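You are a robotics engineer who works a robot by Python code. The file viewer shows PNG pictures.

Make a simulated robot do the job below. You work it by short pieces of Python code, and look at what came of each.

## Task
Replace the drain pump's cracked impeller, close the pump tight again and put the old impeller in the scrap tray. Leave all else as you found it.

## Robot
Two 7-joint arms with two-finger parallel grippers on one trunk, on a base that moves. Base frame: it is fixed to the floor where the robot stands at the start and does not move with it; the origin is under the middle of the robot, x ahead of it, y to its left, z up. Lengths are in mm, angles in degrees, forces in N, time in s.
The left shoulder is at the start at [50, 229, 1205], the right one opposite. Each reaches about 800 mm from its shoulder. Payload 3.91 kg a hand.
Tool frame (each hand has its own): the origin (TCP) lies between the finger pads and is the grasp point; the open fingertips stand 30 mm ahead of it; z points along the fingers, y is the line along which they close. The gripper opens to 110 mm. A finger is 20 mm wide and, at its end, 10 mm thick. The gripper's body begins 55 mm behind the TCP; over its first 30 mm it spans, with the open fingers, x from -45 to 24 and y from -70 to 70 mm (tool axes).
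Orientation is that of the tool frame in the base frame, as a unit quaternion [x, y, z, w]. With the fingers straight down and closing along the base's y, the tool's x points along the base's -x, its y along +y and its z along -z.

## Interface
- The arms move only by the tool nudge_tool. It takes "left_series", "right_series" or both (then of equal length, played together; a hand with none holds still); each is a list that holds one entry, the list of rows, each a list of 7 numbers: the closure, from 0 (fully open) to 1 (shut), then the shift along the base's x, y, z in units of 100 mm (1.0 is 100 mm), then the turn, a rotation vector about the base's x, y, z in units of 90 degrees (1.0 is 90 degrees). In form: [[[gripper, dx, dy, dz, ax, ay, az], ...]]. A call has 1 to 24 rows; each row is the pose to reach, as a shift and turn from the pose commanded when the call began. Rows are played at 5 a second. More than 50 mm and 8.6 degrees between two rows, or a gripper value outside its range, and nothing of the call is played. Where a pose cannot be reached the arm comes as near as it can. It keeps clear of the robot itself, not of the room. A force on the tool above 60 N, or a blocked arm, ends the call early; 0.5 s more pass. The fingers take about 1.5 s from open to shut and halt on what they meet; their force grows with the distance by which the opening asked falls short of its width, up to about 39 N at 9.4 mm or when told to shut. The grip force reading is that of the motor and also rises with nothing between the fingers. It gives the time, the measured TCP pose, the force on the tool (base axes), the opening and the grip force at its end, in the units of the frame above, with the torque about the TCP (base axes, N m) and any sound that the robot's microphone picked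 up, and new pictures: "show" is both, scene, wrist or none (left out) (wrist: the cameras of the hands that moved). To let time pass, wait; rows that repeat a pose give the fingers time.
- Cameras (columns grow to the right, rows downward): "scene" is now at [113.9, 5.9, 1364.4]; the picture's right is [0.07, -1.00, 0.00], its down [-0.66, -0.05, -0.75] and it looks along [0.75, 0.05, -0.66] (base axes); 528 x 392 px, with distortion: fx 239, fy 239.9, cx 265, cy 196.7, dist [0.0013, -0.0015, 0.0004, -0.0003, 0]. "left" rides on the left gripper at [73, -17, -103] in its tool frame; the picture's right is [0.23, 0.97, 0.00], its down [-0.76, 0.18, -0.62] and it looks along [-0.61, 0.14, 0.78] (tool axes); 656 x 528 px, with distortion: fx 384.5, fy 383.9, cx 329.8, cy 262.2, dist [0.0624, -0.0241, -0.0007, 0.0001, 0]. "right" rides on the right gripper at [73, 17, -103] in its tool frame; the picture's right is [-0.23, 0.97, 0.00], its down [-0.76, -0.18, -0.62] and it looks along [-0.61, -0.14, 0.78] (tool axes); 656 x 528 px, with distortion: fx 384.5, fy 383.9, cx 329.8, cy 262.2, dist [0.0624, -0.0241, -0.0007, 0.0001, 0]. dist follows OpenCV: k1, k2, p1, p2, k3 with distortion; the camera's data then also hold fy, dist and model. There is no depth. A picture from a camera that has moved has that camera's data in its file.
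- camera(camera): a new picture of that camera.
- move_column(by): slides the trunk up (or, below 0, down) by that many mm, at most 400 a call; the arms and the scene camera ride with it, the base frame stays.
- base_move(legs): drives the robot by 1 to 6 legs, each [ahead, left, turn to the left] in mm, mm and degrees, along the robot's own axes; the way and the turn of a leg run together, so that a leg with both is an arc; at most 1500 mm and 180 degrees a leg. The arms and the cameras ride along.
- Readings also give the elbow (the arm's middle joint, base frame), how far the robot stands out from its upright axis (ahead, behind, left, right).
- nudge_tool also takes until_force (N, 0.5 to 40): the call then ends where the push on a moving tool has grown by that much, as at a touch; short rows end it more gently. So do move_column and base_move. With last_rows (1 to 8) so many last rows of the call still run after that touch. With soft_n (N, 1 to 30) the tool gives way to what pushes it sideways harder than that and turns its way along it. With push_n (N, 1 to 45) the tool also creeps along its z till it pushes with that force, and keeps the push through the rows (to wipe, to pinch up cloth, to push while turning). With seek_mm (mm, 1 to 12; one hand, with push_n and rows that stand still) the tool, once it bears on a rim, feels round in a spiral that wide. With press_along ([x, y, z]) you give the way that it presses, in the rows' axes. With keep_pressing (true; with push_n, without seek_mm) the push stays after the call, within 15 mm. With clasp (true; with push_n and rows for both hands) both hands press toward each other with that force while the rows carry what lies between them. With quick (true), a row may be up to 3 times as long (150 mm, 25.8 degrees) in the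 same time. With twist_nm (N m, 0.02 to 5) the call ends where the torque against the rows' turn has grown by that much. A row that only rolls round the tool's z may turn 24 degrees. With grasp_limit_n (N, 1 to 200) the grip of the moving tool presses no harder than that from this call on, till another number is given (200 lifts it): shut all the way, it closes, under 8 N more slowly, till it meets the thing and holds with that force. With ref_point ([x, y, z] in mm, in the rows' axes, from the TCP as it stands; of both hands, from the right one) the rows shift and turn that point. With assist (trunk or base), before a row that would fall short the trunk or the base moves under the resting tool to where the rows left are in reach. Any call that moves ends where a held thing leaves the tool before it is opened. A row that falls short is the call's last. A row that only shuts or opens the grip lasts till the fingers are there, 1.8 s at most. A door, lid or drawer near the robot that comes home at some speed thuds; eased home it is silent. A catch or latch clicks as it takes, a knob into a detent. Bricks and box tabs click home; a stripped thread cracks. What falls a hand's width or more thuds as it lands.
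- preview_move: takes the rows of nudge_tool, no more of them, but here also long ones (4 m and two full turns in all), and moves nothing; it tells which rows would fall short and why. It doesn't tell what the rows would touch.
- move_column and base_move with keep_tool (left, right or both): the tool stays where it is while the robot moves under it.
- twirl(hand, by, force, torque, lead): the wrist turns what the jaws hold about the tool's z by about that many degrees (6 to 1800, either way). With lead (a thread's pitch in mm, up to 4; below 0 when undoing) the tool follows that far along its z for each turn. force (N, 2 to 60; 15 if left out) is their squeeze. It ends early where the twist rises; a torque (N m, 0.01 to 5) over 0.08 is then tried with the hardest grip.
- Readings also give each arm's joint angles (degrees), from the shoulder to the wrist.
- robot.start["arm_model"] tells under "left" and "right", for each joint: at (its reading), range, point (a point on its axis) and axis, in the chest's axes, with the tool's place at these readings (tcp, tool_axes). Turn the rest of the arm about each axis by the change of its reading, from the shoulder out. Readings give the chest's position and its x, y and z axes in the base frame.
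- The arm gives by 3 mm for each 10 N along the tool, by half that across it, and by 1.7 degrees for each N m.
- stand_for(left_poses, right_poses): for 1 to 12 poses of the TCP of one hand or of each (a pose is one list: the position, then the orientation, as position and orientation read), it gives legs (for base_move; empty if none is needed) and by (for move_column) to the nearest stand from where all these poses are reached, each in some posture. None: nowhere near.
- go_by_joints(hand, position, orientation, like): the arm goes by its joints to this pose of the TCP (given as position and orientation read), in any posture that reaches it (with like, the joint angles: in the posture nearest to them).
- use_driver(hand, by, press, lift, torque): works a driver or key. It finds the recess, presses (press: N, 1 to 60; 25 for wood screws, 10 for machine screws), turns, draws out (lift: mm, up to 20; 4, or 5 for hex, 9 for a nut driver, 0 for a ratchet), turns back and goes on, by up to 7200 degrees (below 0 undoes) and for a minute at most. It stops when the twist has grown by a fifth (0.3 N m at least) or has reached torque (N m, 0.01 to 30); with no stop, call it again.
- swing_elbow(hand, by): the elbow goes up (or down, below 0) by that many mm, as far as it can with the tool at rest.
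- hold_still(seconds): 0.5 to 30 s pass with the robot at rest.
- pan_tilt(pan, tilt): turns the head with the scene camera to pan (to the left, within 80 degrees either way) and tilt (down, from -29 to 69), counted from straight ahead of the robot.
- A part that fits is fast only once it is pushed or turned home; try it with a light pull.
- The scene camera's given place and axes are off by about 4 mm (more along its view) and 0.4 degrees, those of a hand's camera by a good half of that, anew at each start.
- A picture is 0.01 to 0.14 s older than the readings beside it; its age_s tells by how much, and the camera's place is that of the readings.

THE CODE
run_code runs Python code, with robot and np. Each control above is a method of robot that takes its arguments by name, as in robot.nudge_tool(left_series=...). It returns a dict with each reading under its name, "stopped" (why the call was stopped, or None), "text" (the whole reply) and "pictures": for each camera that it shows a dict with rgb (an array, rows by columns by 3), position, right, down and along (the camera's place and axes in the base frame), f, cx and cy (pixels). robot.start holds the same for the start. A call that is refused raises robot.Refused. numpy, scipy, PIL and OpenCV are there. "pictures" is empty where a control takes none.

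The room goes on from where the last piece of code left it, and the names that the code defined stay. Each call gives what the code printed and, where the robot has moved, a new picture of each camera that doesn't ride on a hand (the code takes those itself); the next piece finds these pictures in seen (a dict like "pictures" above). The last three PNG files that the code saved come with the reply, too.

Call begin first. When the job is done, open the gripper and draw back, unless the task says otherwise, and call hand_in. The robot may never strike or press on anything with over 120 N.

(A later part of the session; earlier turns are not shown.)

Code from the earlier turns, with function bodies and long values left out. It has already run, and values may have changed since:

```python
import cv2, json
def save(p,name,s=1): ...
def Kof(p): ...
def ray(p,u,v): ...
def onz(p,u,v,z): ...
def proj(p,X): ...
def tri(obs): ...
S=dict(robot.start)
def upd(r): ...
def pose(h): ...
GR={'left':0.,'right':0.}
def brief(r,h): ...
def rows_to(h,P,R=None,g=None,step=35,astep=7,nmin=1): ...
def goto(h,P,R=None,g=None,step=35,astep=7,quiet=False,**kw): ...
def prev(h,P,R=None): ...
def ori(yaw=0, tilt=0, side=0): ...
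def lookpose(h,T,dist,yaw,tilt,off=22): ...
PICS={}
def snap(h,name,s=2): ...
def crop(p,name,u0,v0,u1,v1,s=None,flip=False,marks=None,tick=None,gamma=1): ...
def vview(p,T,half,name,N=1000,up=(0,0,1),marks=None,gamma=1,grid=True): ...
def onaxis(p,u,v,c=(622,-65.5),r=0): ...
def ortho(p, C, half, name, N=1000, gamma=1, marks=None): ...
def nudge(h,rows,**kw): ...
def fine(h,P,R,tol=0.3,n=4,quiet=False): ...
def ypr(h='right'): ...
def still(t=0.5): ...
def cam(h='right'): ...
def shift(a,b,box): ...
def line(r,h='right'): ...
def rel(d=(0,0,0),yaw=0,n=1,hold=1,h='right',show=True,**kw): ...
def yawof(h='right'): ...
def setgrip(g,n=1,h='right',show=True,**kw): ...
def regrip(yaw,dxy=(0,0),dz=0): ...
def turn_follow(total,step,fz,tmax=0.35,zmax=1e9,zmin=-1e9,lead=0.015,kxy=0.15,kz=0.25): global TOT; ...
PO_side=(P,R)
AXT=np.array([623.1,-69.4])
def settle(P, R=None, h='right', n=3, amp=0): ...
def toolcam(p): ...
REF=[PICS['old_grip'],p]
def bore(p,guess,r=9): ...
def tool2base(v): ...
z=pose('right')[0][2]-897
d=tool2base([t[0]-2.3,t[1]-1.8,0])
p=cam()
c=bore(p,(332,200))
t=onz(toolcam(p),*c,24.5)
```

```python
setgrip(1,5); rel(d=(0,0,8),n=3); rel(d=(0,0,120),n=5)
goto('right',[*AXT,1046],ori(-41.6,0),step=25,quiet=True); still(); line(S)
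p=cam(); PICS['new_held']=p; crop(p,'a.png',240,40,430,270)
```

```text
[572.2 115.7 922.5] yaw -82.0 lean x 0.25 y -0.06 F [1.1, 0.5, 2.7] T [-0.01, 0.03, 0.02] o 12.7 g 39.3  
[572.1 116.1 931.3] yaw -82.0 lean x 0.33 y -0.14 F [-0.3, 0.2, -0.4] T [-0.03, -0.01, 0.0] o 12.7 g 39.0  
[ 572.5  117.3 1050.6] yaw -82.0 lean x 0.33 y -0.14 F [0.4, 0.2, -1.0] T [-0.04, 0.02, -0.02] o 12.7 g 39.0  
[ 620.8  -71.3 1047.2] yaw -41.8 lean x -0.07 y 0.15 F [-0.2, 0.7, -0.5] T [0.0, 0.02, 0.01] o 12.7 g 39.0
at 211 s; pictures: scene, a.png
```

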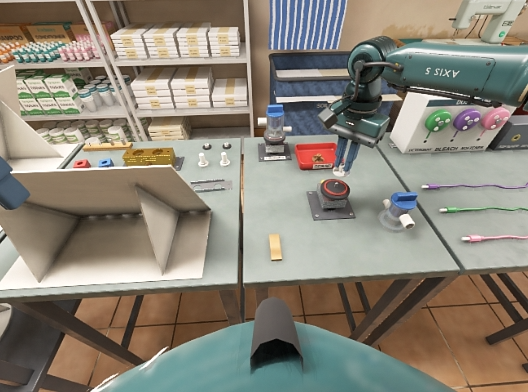

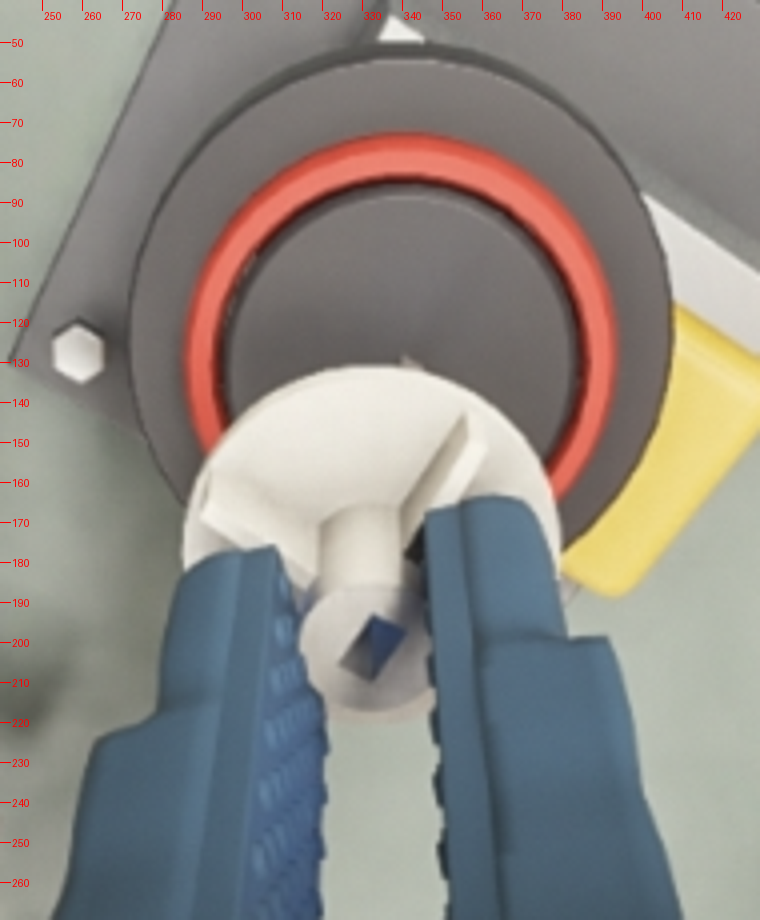

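```python
from scipy.optimize import least_squares
from scipy.ndimage import map_coordinates, gaussian_filter
def ringfit(p,guess,Rr=27.8,angs=np.arange(-85,86,3),dbg=False):
    q=toolcam(p); a=p['rgb'].astype(float); red=gaussian_filter(a[...,0]-0.5*(a[...,1]+a[...,2]),0.6)
    c=np.array(guess,float)
    for it,w in enumerate((6,2.5,1.5)):
        pts=[]
        for an in np.radians(angs):
            rr=np.arange(Rr-w,Rr+w,0.05); X=c+np.outer(rr,[np.cos(an),np.sin(an),0]); uv=proj(q,X)
            s=map_coordinates(red,[uv[:,1],uv[:,0]],order=1)
            if s.max()<70: continue
            k=np.argmax(s); th=(s.max()+s[-1])/2
            if s[-1]>30: continue
            j=k+np.argmax(s[k:]<th); pts.append(uv[j])
        pts=np.array(pts); D=np.array([ray(q,*x)[1] for x in pts]); o=q['position']
        def res(x):
            X=o+D*((x[2]-o[2])/D[:,2])[:,None]; return np.hypot(X[:,0]-x[0],X[:,1]-x[1])-Rr
        f=least_squares(res,c,loss='soft_l1',f_scale=0.1); c=f.x
    return c,len(pts),float(np.std(res(c)))
with np.printoptions(precision=2):
    for r_ in REF:
        z=r_['tcp'][0][2]; print(z,ringfit(r_,[2.5,1.5,z-949]))
    print('now',ringfit(p,[2,5,98]))
```

```text
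996.8 (array([ 2.56,  1.78, 46.77]), 57, 0.0932336284933299)
1002.4 (array([ 2.87,  2.17, 52.34]), 57, 0.08277242742880872)
1005.2 (array([ 2.83,  2.12, 54.75]), 57, 0.08211248388170725)
1007.9 (array([ 2.87,  2.17, 56.96]), 57, 0.08388219789455104)
1009.6 (array([ 2.91,  2.05, 59.31]), 57, 0.08215086015848636)
1012.7 (array([ 2.67,  1.71, 61.8 ]), 57, 0.08153398887112036)
1013.5 (array([ 2.65,  1.8 , 63.94]), 57, 0.08396208587787199)
1017.0 (array([ 2.65,  1.85, 66.82]), 57, 0.07510347730795522)
1019.8 (array([ 2.67,  1.86, 69.56]), 57, 0.06876690483298141)
now (array([ 1.52,  5.44, 95.43]), 57, 0.04760404392103957)
at 211 s; pictures: none, as the robot has not moved
```

```python
TG=np.array([2.35,1.85])
def look_ring(zg=None):
    p=cam(); z=pose('right')[0][2]-950 if zg is None else zg
    c,n,sd=ringfit(p,[2.5,2.5,z])
    with np.printoptions(precision=2): print('   ring',c,n,round(sd,2))
    return c,p
c=np.array([1.52,5.44,95.4])
for zt in (80,70,66,64,62.5):
    d=tool2base([c[0]-TG[0],c[1]-TG[1],0])*(1 if zt>70 else 0.8)
    rel(d=(d[0],d[1],zt-c[2]),n=3,hold=2); c,p=look_ring()
crop(p,'a.png',240,60,430,270)
```

```text
[ 624.1  -68.6 1031.8] yaw -41.5 lean x -0.11 y 0.04 F [1.0, 0.4, -0.4] T [0.0, 0.0, 0.0] o 12.7 g 39.3  
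   ring [ 3.04  0.4  81.08] 57 0.05
[ 625.   -68.5 1018.9] yaw -41.5 lean x -0.15 y -0.07 F [-0.5, -0.3, -1.2] T [0.0, 0.02, 0.01] o 12.7 g 39.3  
   ring [ 3.19  0.52 69.06] 57 0.07
[ 623.4  -68.8 1017.2] yaw -41.5 lean x -0.11 y 0.04 F [0.5, -0.4, 0.5] T [-0.02, -0.04, 0.01] o 12.7 g 39.1  
   ring [ 2.99  1.75 66.02] 57 0.07
[ 623.   -69.1 1015.7] yaw -41.5 lean x -0.11 y 0.04 F [0.7, -0.3, -0.3] T [0.01, -0.02, -0.02] o 12.7 g 38.8  
   ring [ 2.4   1.12 64.93] 57 0.07
[ 623.4  -69.8 1013.1] yaw -41.5 lean x -0.11 y 0.04 F [-0.3, 0.4, -0.6] T [0.0, -0.02, -0.02] o 12.7 g 39.1  
   ring [ 3.05  1.8  62.97] 57 0.08
at 216 s; pictures: scene, a.png
```

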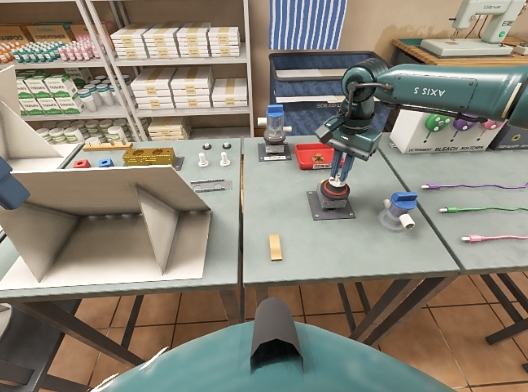

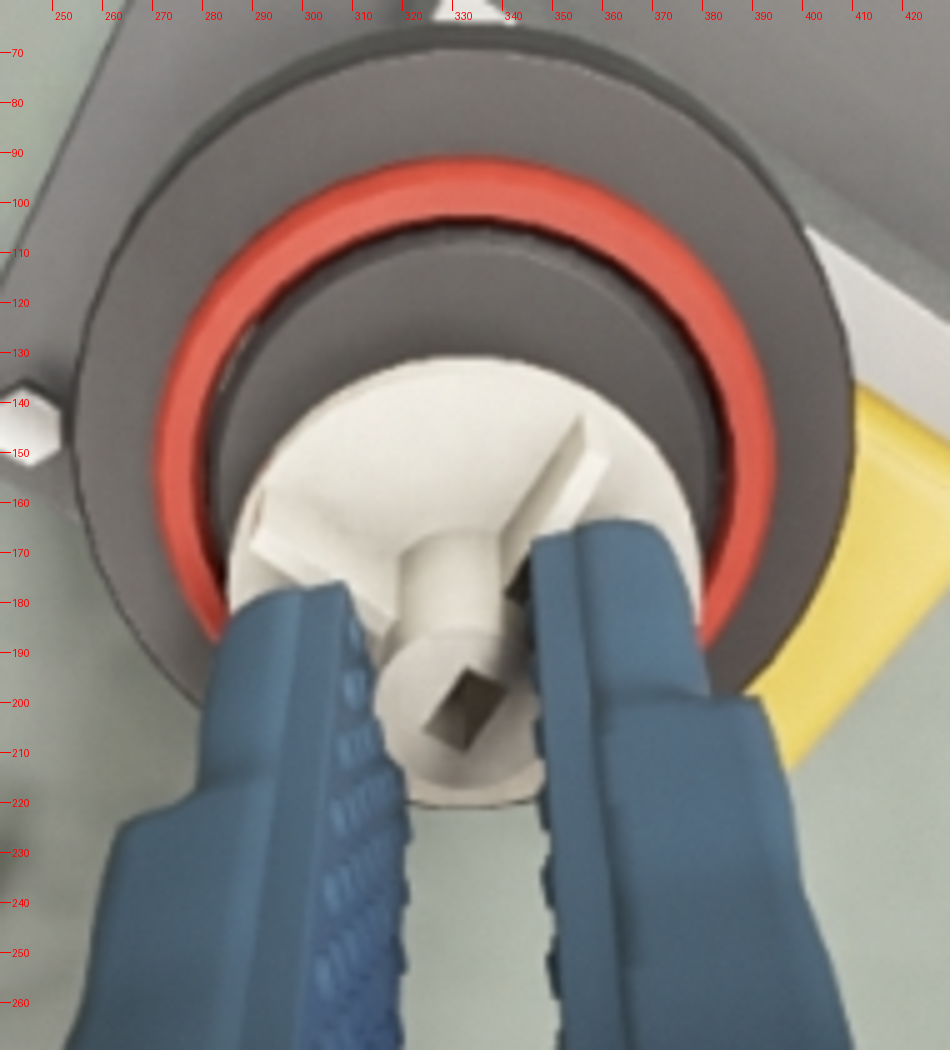

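```python
for i in range(16):
    d=tool2base([c[0]-TG[0],c[1]-TG[1],0])*0.4
    r=rel(d=(d[0],d[1],-1.2),n=1,hold=2); c,p=look_ring()
    if r['right_wrist_force'][2]>5 or np.abs(r['right_wrist_force'][:2]).max()>8: break
crop(p,'a.png',240,80,430,270)
```

```text
[ 622.4  -69.4 1011. ] yaw -41.5 lean x -0.11 y 0.04 F [-0.8, 0.8, -0.2] T [0.0, 0.02, -0.03] o 12.7 g 39.0  
   ring [ 2.48  1.95 61.41] 57 0.07
[ 623.4  -68.6 1009.9] yaw -41.5 lean x -0.11 y 0.04 F [-0.8, 0.3, -0.3] T [0.02, -0.01, 0.0] o 12.7 g 38.5  
   ring [ 2.39  1.88 59.94] 57 0.07
[ 622.2  -69.2 1008.7] yaw -41.5 lean x -0.11 y 0.04 F [-0.5, 0.1, -0.5] T [-0.02, 0.02, -0.01] o 12.7 g 38.7  
   ring [ 2.32  1.87 58.87] 57 0.07
[ 623.6  -69.7 1007.1] yaw -41.5 lean x -0.11 y 0.04 F [-0.3, 0.5, 0.2] T [0.01, -0.01, -0.02] o 12.7 g 38.4  
   ring [ 2.3   1.88 57.75] 57 0.07
[ 623.2  -67.9 1006.6] yaw -41.5 lean x -0.11 y 0.04 F [0.3, 0.1, 0.0] T [0.0, 0.03, 0.01] o 12.7 g 39.3  
   ring [ 2.23  1.89 56.56] 57 0.07
[ 623.   -68.6 1005.8] yaw -41.5 lean x -0.11 y 0.04 F [-0.4, 0.7, 0.4] T [0.03, 0.0, 0.04] o 12.7 g 39.3  
   ring [ 2.22  1.91 55.51] 57 0.07
[ 622.7  -69.  1004.2] yaw -41.5 lean x -0.11 y 0.04 F [0.2, 1.3, -0.5] T [0.01, 0.02, 0.04] o 12.7 g 39.0  
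   ring [ 2.2   1.92 54.4 ] 57 0.07
[ 623.9  -68.8 1003. ] yaw -41.5 lean x -0.11 y 0.04 F [0.5, -0.1, 0.1] T [-0.03, -0.03, 0.0] o 12.7 g 39.0  
   ring [ 2.23  1.93 53.24] 57 0.07
[ 623.8  -68.  1001. ] yaw -41.5 lean x -0.11 y 0.04 F [0.2, -0.1, 0.7] T [-0.01, -0.02, 0.04] o 12.7 g 38.8  
   ring [ 2.22  1.88 51.45] 57 0.08
[ 623.5  -68.8 1000.5] yaw -41.5 lean x -0.11 y 0.04 F [0.6, -0.6, -0.4] T [-0.01, -0.01, -0.05] o 12.7 g 39.0  
   ring [ 2.26  1.86 50.32] 57 0.08
[623.5 -70.1 999.3] yaw -41.5 lean x -0.11 y 0.04 F [0.0, -0.6, -0.5] T [-0.02, -0.01, -0.01] o 12.7 g 39.2  
   ring [ 2.24  1.82 49.22] 57 0.08
[623.  -68.7 997.9] yaw -41.5 lean x -0.11 y 0.04 F [0.1, 0.4, -0.7] T [-0.02, -0.03, -0.02] o 12.7 g 38.5  
   ring [ 2.29  1.79 47.74] 57 0.09
[623.  -70.4 996.7] yaw -41.5 lean x 0.00 y 0.00 F [-0.9, -0.3, 1.2] T [0.0, 0.0, 0.03] o 12.7 g 38.8  
   ring [ 2.17  1.77 46.93] 57 0.08
[623.1 -70.8 996.7] yaw -41.5 lean x 0.00 y 0.00 F [0.0, 0.5, 2.6] T [-0.05, 0.0, 0.0] o 12.7 g 39.4  
   ring [ 2.47  1.94 46.88] 57 0.09
[623.1 -70.7 996.6] yaw -41.5 lean x 0.00 y 0.00 F [-0.3, 1.1, 3.3] T [0.0, -0.03, 0.01] o 12.7 g 39.1  
   ring [ 2.46  1.93 46.86] 57 0.08
[623.  -70.7 996.6] yaw -41.5 lean x 0.00 y 0.00 F [-1.1, -1.1, 8.6] T [-0.05, 0.06, 0.01] o 12.7 g 39.3  
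   ring [ 2.48  1.93 46.77] 57 0.08
at 228 s; pictures: scene, a.png
```

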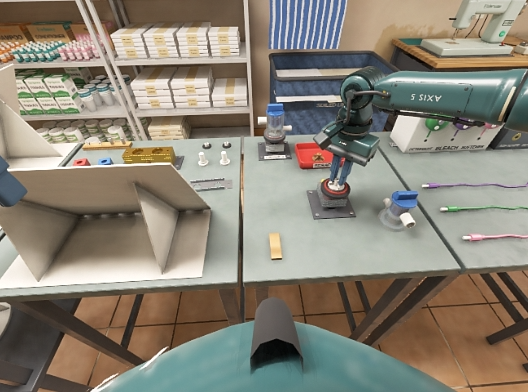

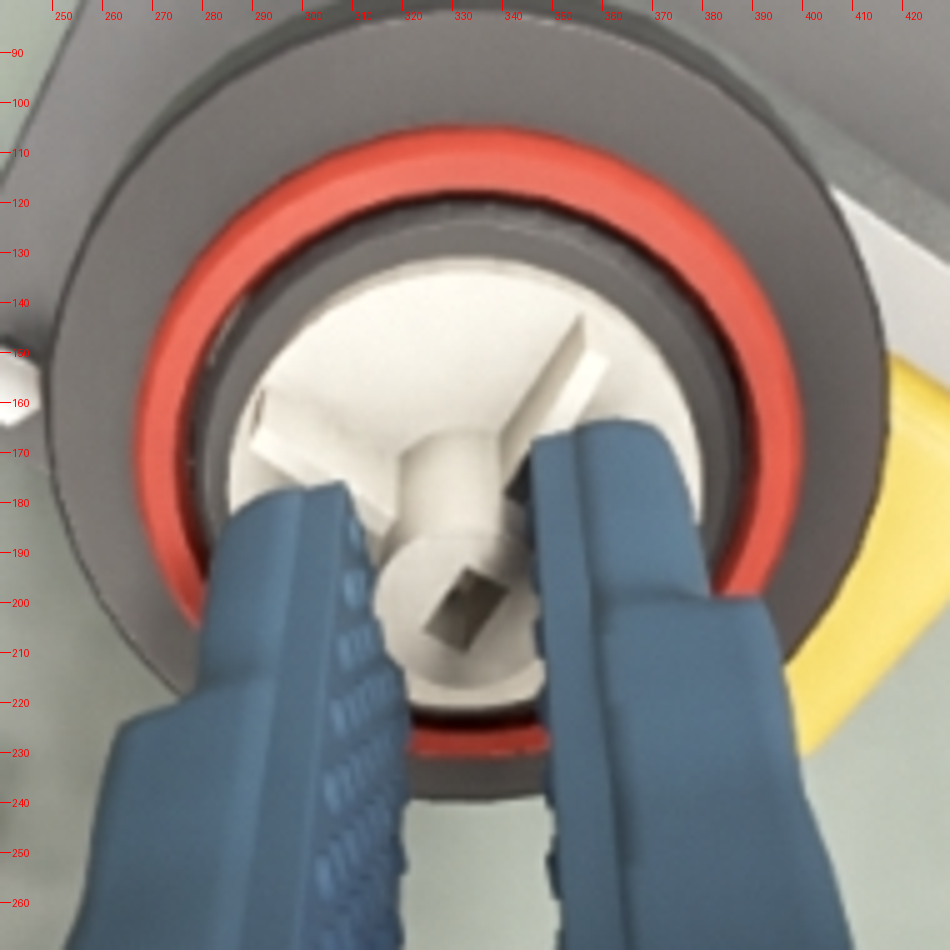

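```python
r=rel(d=(0,0,-2.5),n=2,hold=2); c,p=look_ring()
rel(d=(0,0,5),n=2); setgrip(0.7,2)
rel(d=(0,0,45),n=3)
GR['right']=0
goto('right',[590,-67,1045],ori(3.6,25),quiet=True)
goto('right',*PO_side); still(); p=cam(); q=vview(p,[622.3,-67.8,958],40,'v8')
```

```text
[623.  -70.7 996.6] yaw -41.5 lean x 0.00 y 0.00 F [-1.1, -0.8, 11.0] T [-0.04, 0.1, 0.01] o 12.7 g 38.9  
   ring [ 2.46  1.91 46.85] 57 0.08
[623.  -70.8 996.7] yaw -41.5 lean x 0.00 y 0.00 F [-0.8, -0.1, 0.8] T [0.01, -0.01, -0.02] o 12.7 g 39.2  
[623.  -70.9 996.7] yaw -41.5 lean x 0.00 y 0.00 F [-0.7, -0.3, -0.4] T [0.02, -0.01, -0.01] o 32.4 g 0.0  
[ 621.7  -68.7 1041.5] yaw -41.5 lean x -0.04 y -0.11 F [-0.2, -0.4, -0.3] T [0.0, -0.03, 0.03] o 32.4 g 0.0  
right pos [ 567.4  -72.2 1004.3] q [-0.023, 0.875, 0.019, 0.483] F [-0.2, -0.9, 0.4] T [0.01, 0.0, -0.01] open 109.9 gf 0.2 J [98.2, 49.9, -118.3, 129.1, -162.6, 67.7, -78.6] stopped None t 234.8
   > right joints allow a turn about the tool's z of: [260.0, -120.0]
at 235 s; pictures: scene, v8.png
```

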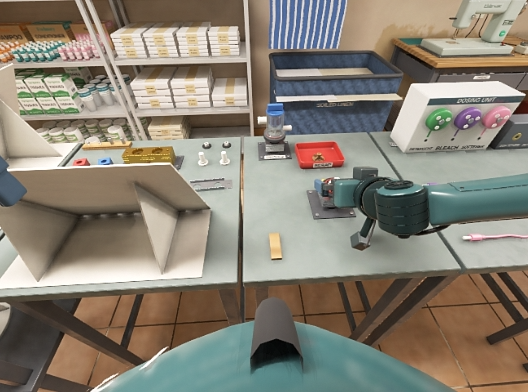

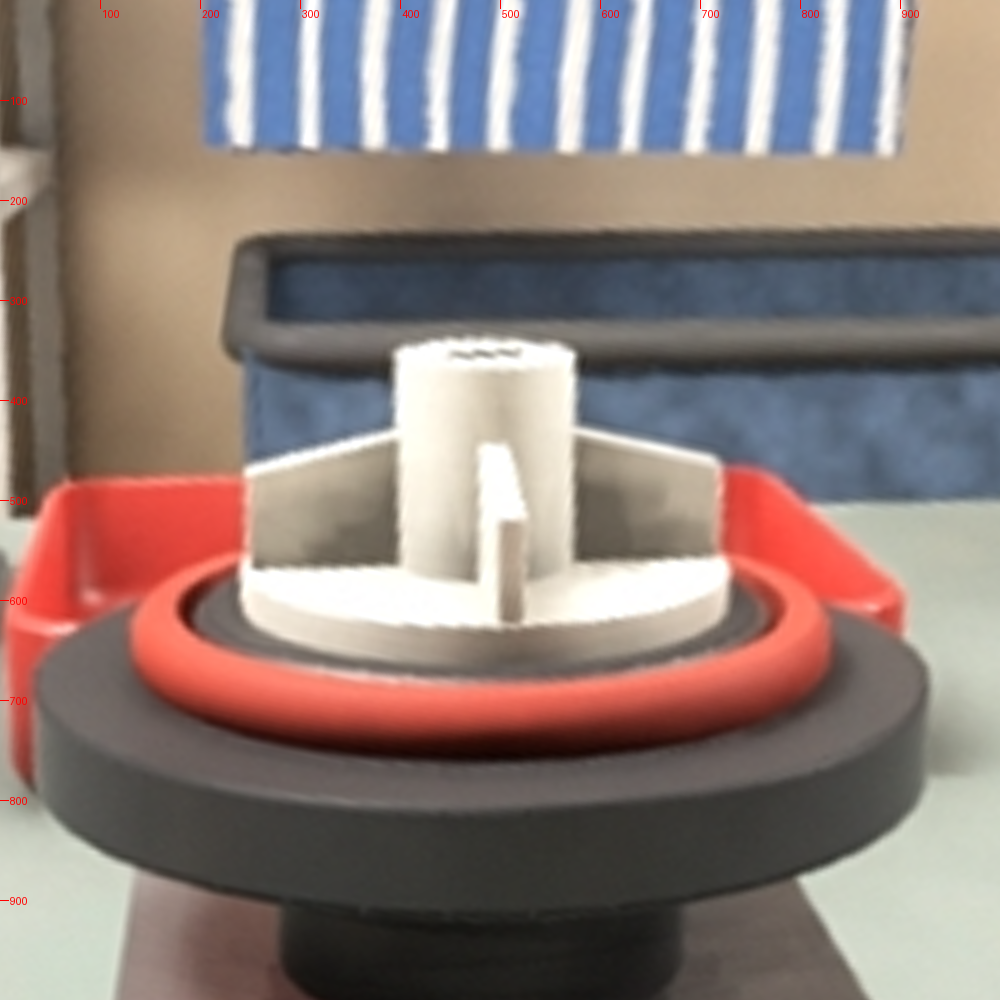

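```python
goto('right',[575,-80,1060],ori(3.6,20),quiet=True)
goto('right',[568.8,-214.3,1050],ori(3.6),g=0.25,quiet=True)
rs=[]
for k in range(4):
    rel(d=(0,0,-8),show=False); rs.append(pose('right')[0]+[0,0,8*(k-3)])
m=np.mean(rs,0); a=(ori(3.6)*pose('right')[1].inv()).as_rotvec(degrees=True); print(m,a)
r=nudge('right',[[GR['right'],(568.8-m[0])/100,(-214.3-m[1])/100,-0.05,*(a/90)]]*2); line(r)
p=cam(); ortho(p,[568.8,-214.3,956],45,'a',N=900)
r=rel(d=(0,0,932-(m[2]-5)),n=8,until_force=6)
p=cam(); crop(p,'b.png',200,20,470,320); crop(PICS['r14'],'c.png',200,20,470,320)
```

```text
[ 570.2 -212.9 1017.5] [ 0.1  0.  -0.1]
[ 567.7 -213.  1012.7] yaw 3.7 lean x 0.12 y -0.11 F [-0.5, 0.0, 0.4] T [-0.03, 0.02, 0.0] o 82.8 g 0.1  
[ 568. -215.  930.] yaw 3.7 lean x 0.00 y -0.11 F [-0.1, 0.4, -0.4] T [0.01, -0.04, 0.0] o 82.8 g 0.1
at 245 s; pictures: scene, a.png, b.png, c.png
```

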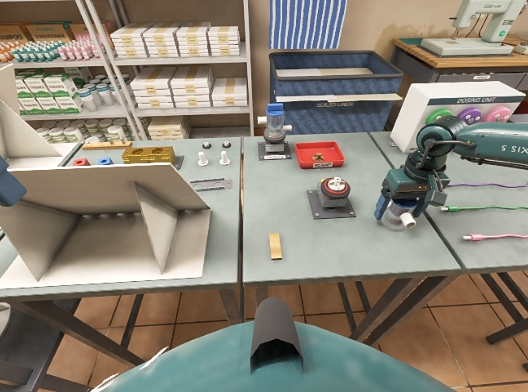

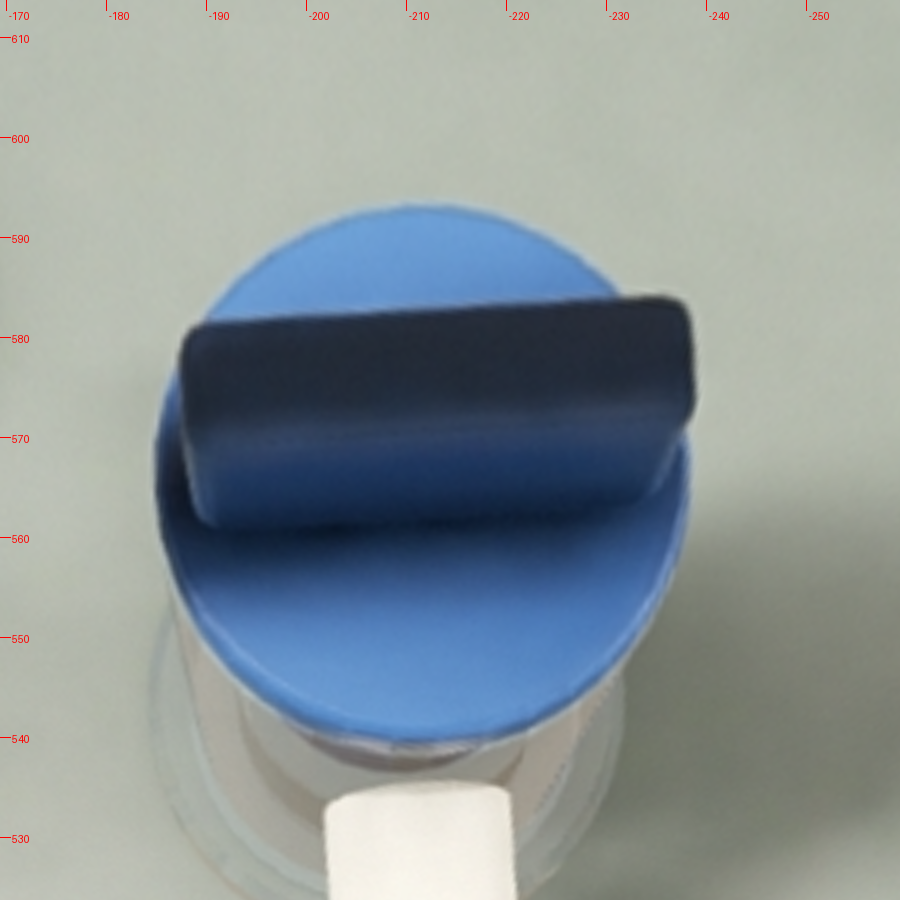

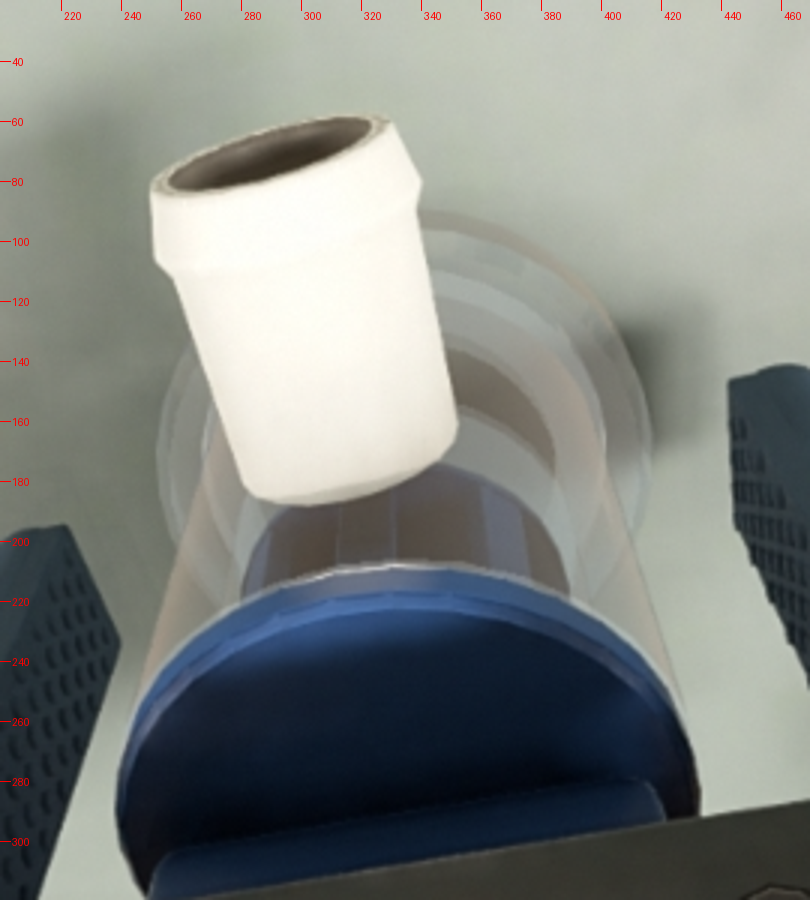

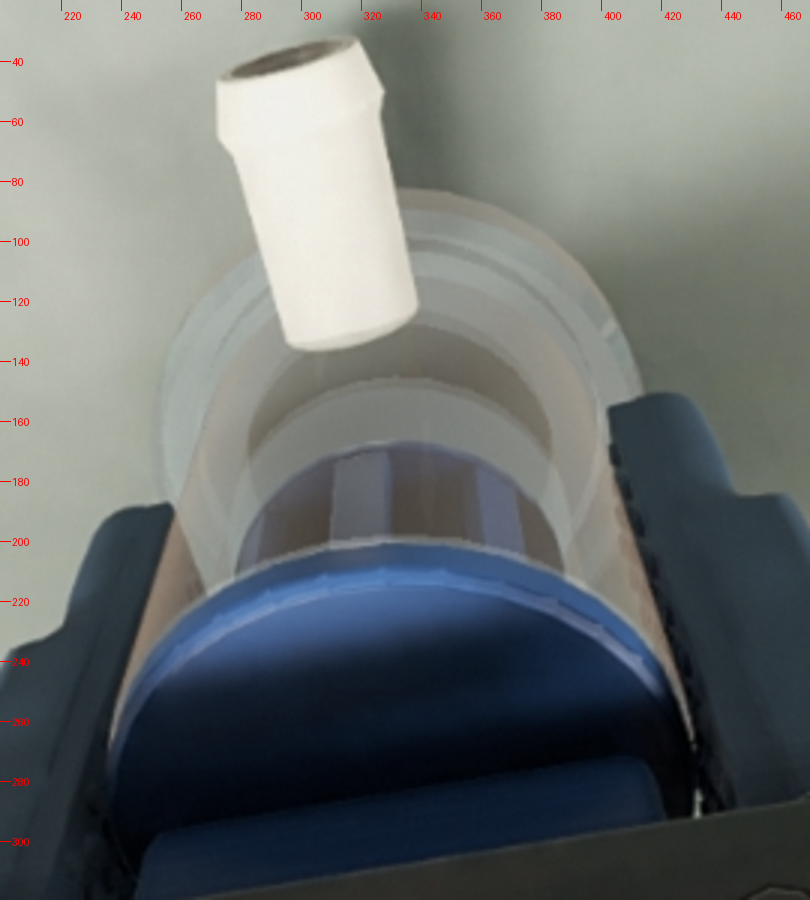

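```python
rel(d=(2.0,0.5,0.8),n=2,hold=2); setgrip(0.42); r=setgrip(1,4)
p=cam(); crop(p,'b.png',200,20,470,320)
```

```text
[ 569.5 -214.8  933. ] yaw 3.7 lean x 0.12 y -0.11 F [0.2, 0.3, -0.2] T [-0.04, -0.01, 0.02] o 82.8 g 0.1  
[ 569.4 -214.8  933. ] yaw 3.7 lean x 0.00 y -0.11 F [-0.1, 0.1, -1.0] T [0.0, 0.01, 0.02] o 64.1 g 0.1  
[ 569.4 -214.8  933. ] yaw 3.7 lean x 0.00 y -0.11 F [-0.2, 0.7, 0.2] T [-0.03, -0.03, 0.0] o 54.6 g 38.9
at 248 s; pictures: scene, b.png
```

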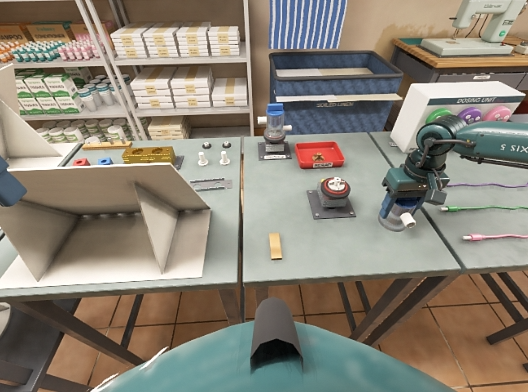

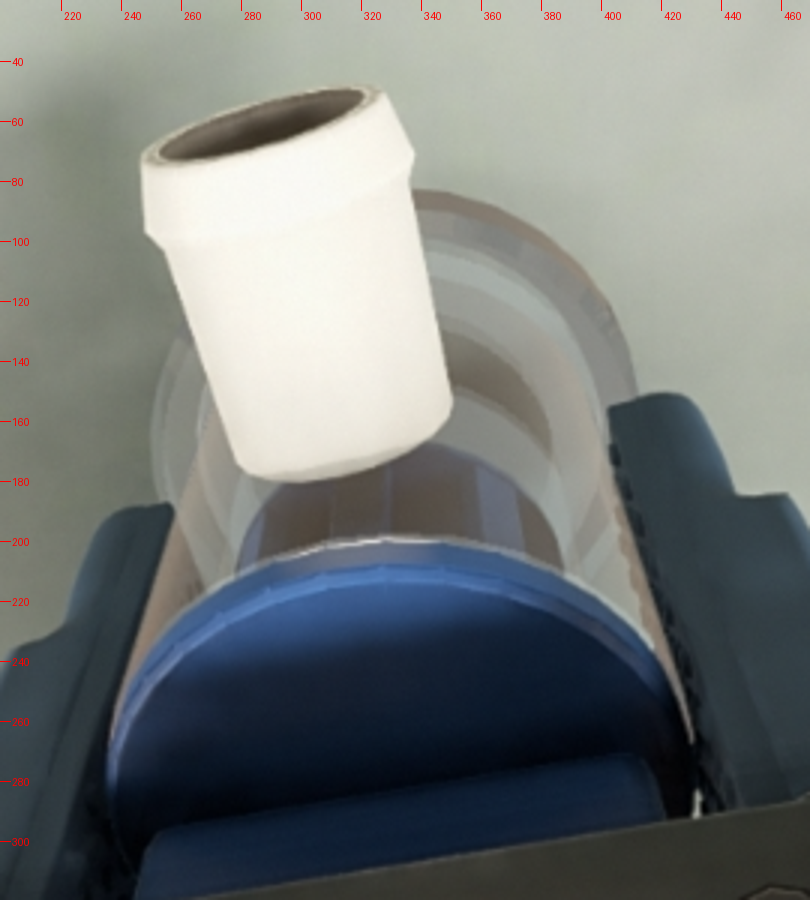

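```python
def ringfit2(p,guess,Rr=27.8,angs=np.arange(-90,91,2),ws=(5,2.5,1.5),fixz=None):
    q=toolcam(p); a=p['rgb'].astype(float); red=gaussian_filter(a[...,0]-0.5*(a[...,1]+a[...,2]),0.8)
    c=np.array(guess,float); bright=gaussian_filter(a.min(2),1)
    for w in ws:
        pts=[]
        for an in np.radians(angs):
            rr=np.arange(Rr-w-1,Rr+w,0.05); X=c+np.outer(rr,[np.cos(an),np.sin(an),0]); uv=proj(q,X)
            s=map_coordinates(red,[uv[:,1],uv[:,0]],order=1); b=map_coordinates(bright,[uv[:,1],uv[:,0]],order=1)
            if s.max()-s[-1]<18 or b.max()>205 or s.min()<-15: continue
            k=np.argmax(s); th=(s.max()+s[-1])/2
            j=k+np.argmax(s[k:]<th); pts.append(uv[j])
        pts=np.array(pts); D=np.array([ray(q,*x)[1] for x in pts]); o=q['position']
        def res(x):
            X=o+D*((x[2]-o[2])/D[:,2])[:,None]; e=np.hypot(X[:,0]-x[0],X[:,1]-x[1])-Rr
            return np.r_[e,(x[2]-guess[2])*0.3]
        f=least_squares(res,c,loss='soft_l1',f_scale=0.15); c=f.x
    return c,len(pts),round(float(np.median(np.abs(res(c)))),2),pts
with np.printoptions(precision=2):
    for k,z in(('r9',51),('r11',53.6),('r12',53.2),('r13',96.4)):
        print(k,ringfit2(PICS[k],[2.5,2,z])[:3])
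rel(d=(0,0,10),n=3); rel(d=(0,0,115),n=5)
goto('right',[623.2,-69.4,1055],ori(20),step=25,quiet=True); still(); line(S)
p=cam(); c,n,sd,pts=ringfit2(p,[2,2,pose('right')[0][2]-950]); print(c,n,sd); crop(p,'a.png',200,20,470,320,marks=pts)
```

```text
r9 (array([ 4.31,  1.64, 49.67]), 42, 0.03)
r11 (array([ 4.43,  1.62, 52.29]), 42, 0.02)
r12 (array([ 2.54,  1.58, 52.72]), 64, 0.05)
r13 (array([ 2.46,  0.6 , 96.27]), 63, 0.08)
[ 570.2 -215.2  942.8] yaw 3.7 lean x 0.12 y -0.11 F [-0.3, 0.2, -1.0] T [0.0, 0.02, 0.0] o 54.6 g 38.5  
[ 572.1 -214.7 1058.1] yaw 3.7 lean x 0.12 y -0.11 F [-0.3, -0.4, -0.4] T [0.03, -0.02, -0.01] o 54.6 g 38.2  
[ 620.5  -69.2 1054.9] yaw 20.0 lean x -0.17 y 0.32 F [0.0, -0.8, -1.3] T [-0.01, -0.01, 0.02] o 54.6 g 38.8  
[ -0.2  -0.4 105. ] 35 0.08
at 252 s; pictures: scene, a.png
```

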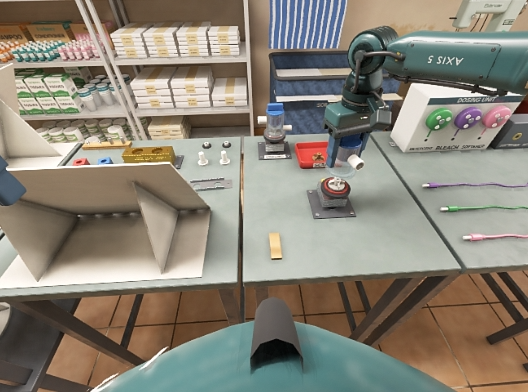

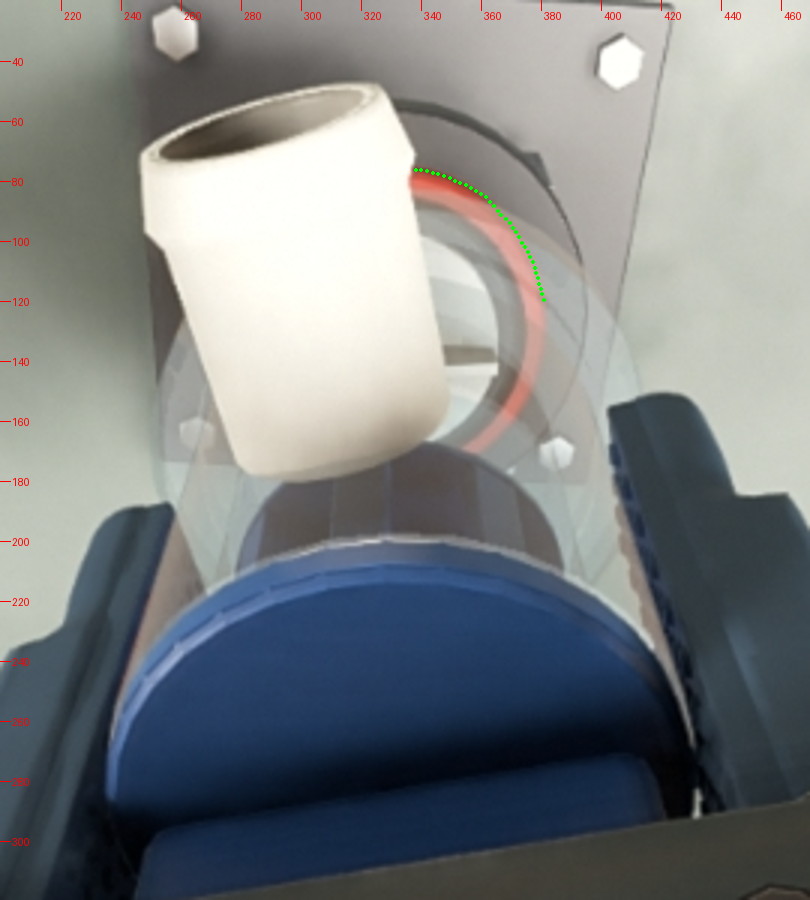

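```python
TGH=np.array([2.8,1.6])
for zt,k in ((90,0.9),(78,0.7),(68,0.6),(62,0.6),(59,0.5)):
    d=tool2base([c[0]-TGH[0],c[1]-TGH[1],0])*k
    r=rel(d=(d[0],d[1],zt-c[2]),n=4,hold=2,until_force=5)
    p=cam(); c,n,sd,pts=ringfit2(p,[2.5,1.6,pose('right')[0][2]-950.3]); print(c,n,sd)
    if r['stopped']: break
crop(p,'a.png',200,20,470,320,marks=pts)
```

```text
[ 624.3  -69.4 1041.2] yaw 20.0 lean x -0.06 y 0.34 F [0.8, -0.5, -1.1] T [-0.02, 0.03, -0.01] o 54.6 g 39.1  
[ 3.   2.1 91.1] 37 0.09
[ 623.7  -69.4 1027.3] yaw 20.0 lean x -0.17 y 0.32 F [-0.3, 0.0, -1.6] T [0.04, 0.0, 0.03] o 54.6 g 38.6  
[ 2.4  1.8 77. ] 37 0.05
[ 623.3  -69.3 1018.3] yaw 20.0 lean x -0.17 y 0.32 F [0.6, 0.9, -1.2] T [0.0, -0.05, -0.02] o 54.6 g 38.6  
[ 2.5  2.1 68. ] 37 0.04
[ 623.8  -69.3 1012.3] yaw 20.0 lean x -0.17 y 0.32 F [0.0, -0.1, -1.8] T [0.0, 0.02, 0.0] o 54.6 g 38.6  
[ 3.3  2.  58.5] 39 0.07
[ 624.4  -69.2 1012.6] yaw 20.0 lean x -0.17 y 0.32 F [-0.7, 0.0, -0.3] T [0.02, 0.02, -0.02] o 54.6 g 38.8  
[ 2.6  1.4 62.4] 36 0.06
at 259 s; pictures: scene, a.png
```

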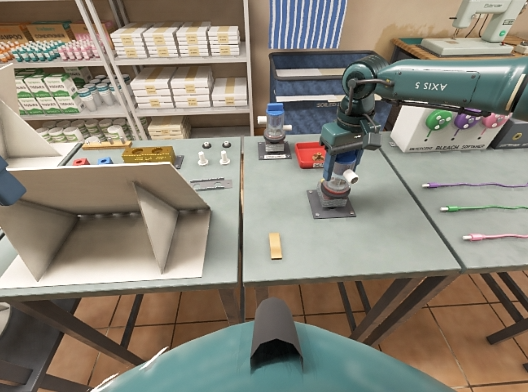

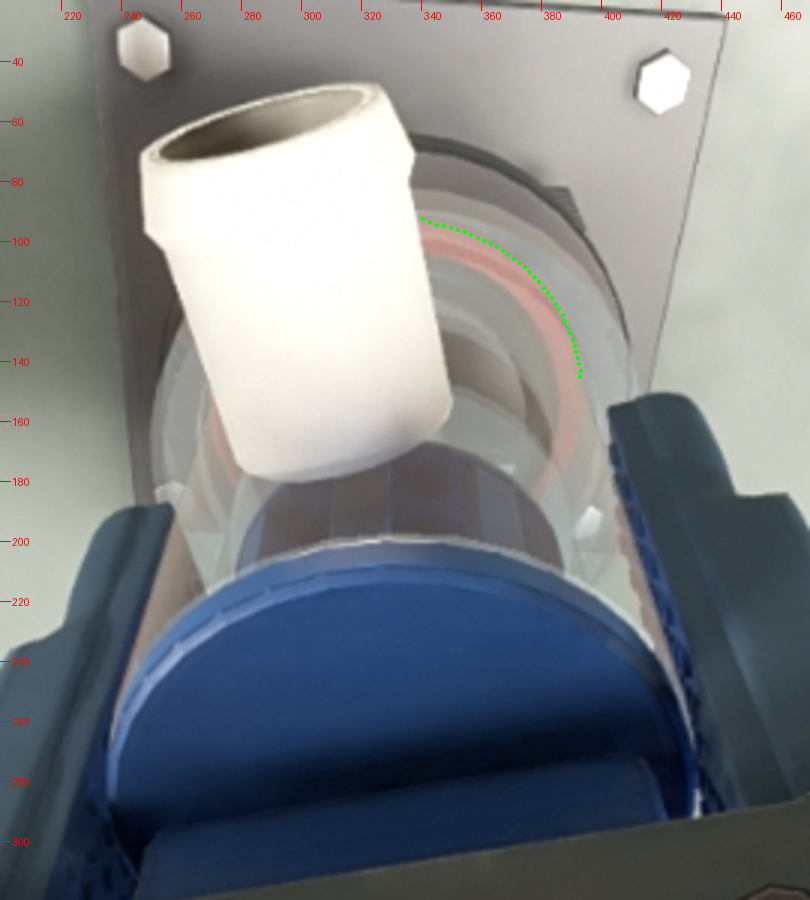

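```python
for i in range(14):
    r=rel(d=(0,0,-1.2),hold=1)
    if r['right_wrist_force'][2]>3 or np.abs(r['right_wrist_force'][:2]).max()>6: break
p=cam(); c,n,sd,pts=ringfit2(p,[2.5,1.6,pose('right')[0][2]-950.3]); print(c,n,sd)
crop(p,'a.png',200,20,470,320); crop(PICS['r11'],'b.png',200,20,470,320)
```

```text
[ 624.9  -69.2 1012.2] yaw 20.0 lean x -0.17 y 0.32 F [-0.5, -0.4, -0.9] T [0.01, 0.01, 0.01] o 54.6 g 38.6  
[ 623.8  -67.7 1010.2] yaw 20.0 lean x -0.17 y 0.32 F [0.6, 0.1, -1.9] T [-0.01, 0.01, 0.03] o 54.6 g 38.8  
[ 624.4  -69.  1007.9] yaw 20.0 lean x -0.17 y 0.32 F [0.3, 0.0, -1.8] T [0.03, 0.03, 0.02] o 54.6 g 38.6  
[ 624.4  -69.1 1007.5] yaw 20.0 lean x -0.17 y 0.32 F [-0.3, 0.0, -1.7] T [0.0, -0.02, -0.02] o 54.6 g 38.8  
[ 623.3  -68.8 1006.9] yaw 20.0 lean x -0.06 y 0.34 F [0.4, 0.7, -0.8] T [0.06, 0.02, -0.01] o 54.6 g 39.1  
[ 624.7  -67.4 1005.4] yaw 20.0 lean x -0.02 y 0.11 F [0.4, -0.2, -0.6] T [-0.03, -0.01, 0.03] o 54.6 g 38.4  
[ 623.5  -69.5 1002.7] yaw 20.0 lean x 0.00 y 0.00 F [-1.0, -4.0, 1.0] T [0.03, 0.19, 0.05] o 54.6 g 38.9  
[ 623.4  -69.5 1002.7] yaw 20.0 lean x -0.02 y 0.11 F [-1.4, -2.6, -0.3] T [-0.15, -0.05, -0.01] o 54.7 g 38.9  
[ 623.5  -69.5 1002.7] yaw 20.0 lean x -0.02 y 0.11 F [-4.0, -3.4, 2.9] T [-0.05, -0.03, -0.03] o 54.7 g 38.6  
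[ 623.4  -69.5 1002.7] yaw 20.0 lean x -0.02 y 0.11 F [-1.6, -3.1, 3.3] T [-0.08, -0.02, -0.02] o 54.7 g 38.7  
[ 2.7  1.4 52.4] 44 0.05
at 264 s; pictures: scene, a.png, b.png
```

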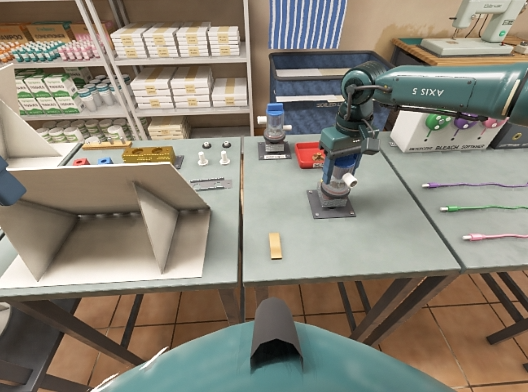

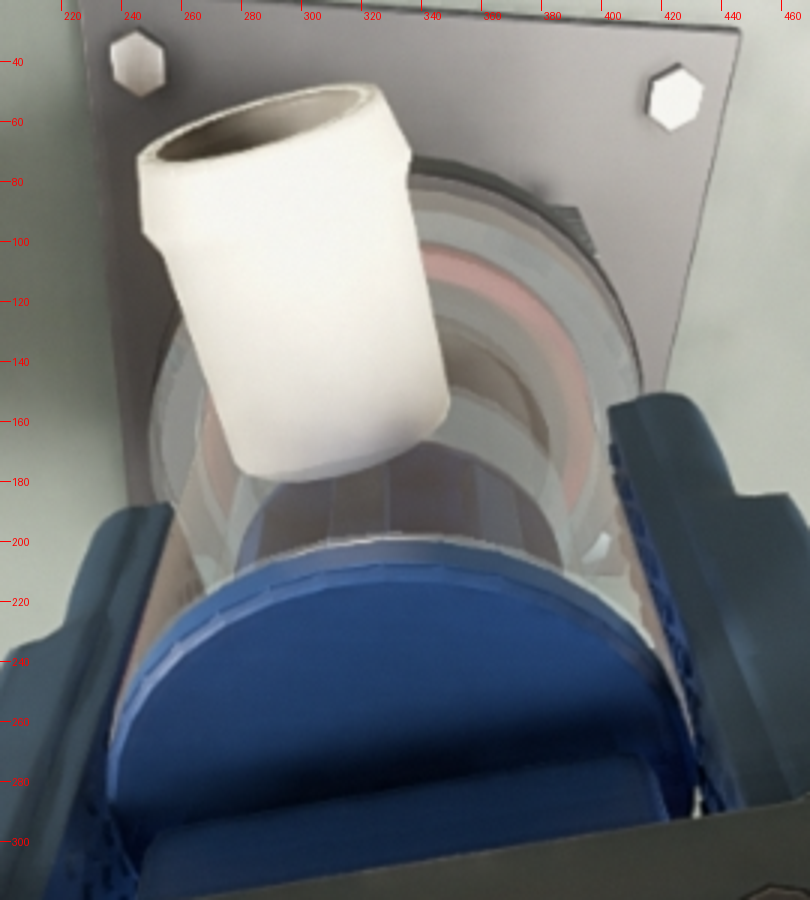

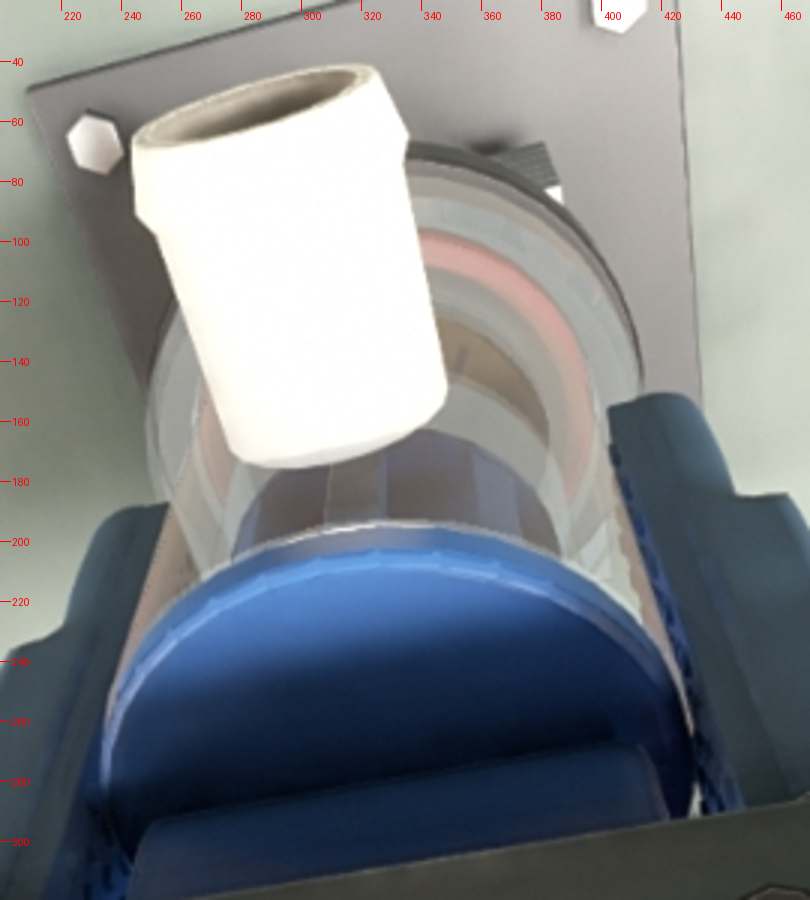

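```python
TOT=196.4
turn_follow(-130,6.5,4,tmax=0.2,lead=0.015)
```

```text
190 [ 623.5  -69.5 1002.6] yaw 13.6 lean x -0.13 y 0.10 F [-0.4, -1.6, 2.7] T [0.03, 0.02, 0.07] o 54.7 g 38.4  
183 [ 623.5  -69.5 1002.5] yaw 7.2 lean x -0.12 y 0.11 F [-0.2, -0.6, 6.3] T [-0.04, 0.01, 0.09] o 54.7 g 38.5  
177 [ 623.5  -69.5 1002.4] yaw 0.8 lean x -0.12 y 0.11 F [0.1, -1.7, 3.8] T [0.02, 0.05, 0.03] o 54.7 g 38.5  
170 [ 623.5  -69.6 1002.3] yaw -6.0 lean x -0.11 y 0.12 F [-0.2, -0.3, 3.3] T [-0.07, 0.03, 0.07] o 54.7 g 39.1  
164 [ 623.5  -69.6 1002.2] yaw -12.5 lean x -0.09 y 0.24 F [0.2, 0.6, 2.4] T [-0.02, 0.02, 0.07] o 54.7 g 38.5  
157 [ 623.3  -69.6 1003.3] yaw -19.2 lean x -0.07 y 0.25 F [-0.5, 1.0, 4.5] T [-0.04, 0.07, 0.08] o 54.7 g 38.8  
151 [ 623.3  -69.6 1003.2] yaw -25.5 lean x -0.09 y 0.14 F [-0.8, -1.4, 4.9] T [-0.03, 0.06, 0.05] o 54.7 g 39.0  
144 [ 623.2  -69.7 1003.1] yaw -31.9 lean x -0.05 y 0.25 F [-0.2, -2.2, 5.5] T [-0.07, 0.02, 0.04] o 54.7 g 38.8  
138 [ 623.2  -69.7 1003. ] yaw -38.4 lean x 0.08 y 0.22 F [0.2, 0.3, 2.7] T [-0.07, 0.06, 0.05] o 54.7 g 38.1  
131 [ 623.2  -69.7 1002.8] yaw -44.8 lean x 0.04 y 0.11 F [-0.3, 0.0, 5.9] T [-0.06, 0.06, 0.05] o 54.7 g 38.3  
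125 [ 623.1  -70.3 1001.1] yaw -51.2 lean x 0.05 y 0.10 F [-0.4, 0.9, 3.8] T [-0.08, 0.04, 0.08] o 54.7 g 38.4  
118 [ 623.1  -70.3 1001. ] yaw -58.2 lean x 0.06 y 0.10 F [0.1, -2.1, 4.1] T [-0.02, 0.05, 0.05] o 54.7 g 39.3  
112 [ 623.1  -70.4 1000.9] yaw -64.5 lean x -0.04 y 0.16 F [-0.4, 0.0, 2.7] T [-0.02, 0.01, 0.05] o 54.7 g 38.6  
105 [ 623.   -70.4 1000.8] yaw -70.9 lean x 0.07 y 0.09 F [-0.6, 0.1, 2.2] T [-0.01, 0.0, 0.05] o 54.7 g 38.8  
99 [ 623.   -70.4 1000.7] yaw -77.3 lean x 0.00 y 0.00 F [0.0, 0.5, 4.6] T [-0.06, 0.07, 0.03] o 54.7 g 38.1  
92 [ 623.   -70.4 1000.6] yaw -83.9 lean x 0.15 y 0.17 F [-0.7, -0.1, 2.8] T [0.0, 0.08, 0.04] o 54.7 g 39.2  
86 [ 623.7  -68.6 1002.6] yaw -90.3 lean x 0.08 y 0.24 F [-1.0, 1.7, 4.3] T [-0.11, 0.04, 0.05] o 54.7 g 39.1  
79 [ 623.6  -68.6 1002.5] yaw -97.0 lean x 0.25 y 0.07 F [-0.3, 0.3, 3.9] T [-0.04, 0.05, 0.08] o 54.7 g 38.5  
73 [ 623.6  -68.6 1002.4] yaw -103.6 lean x 0.18 y 0.14 F [-0.5, -2.0, 4.6] T [-0.03, 0.19, 0.1] o 54.7 g 38.8  
66 [ 623.6  -68.6 1002.3] yaw -109.8 lean x 0.16 y -0.03 F [-0.7, -1.0, 4.7] T [-0.04, 0.06, 0.09] o 54.7 g 39.2
at 279 s; pictures: scene
```

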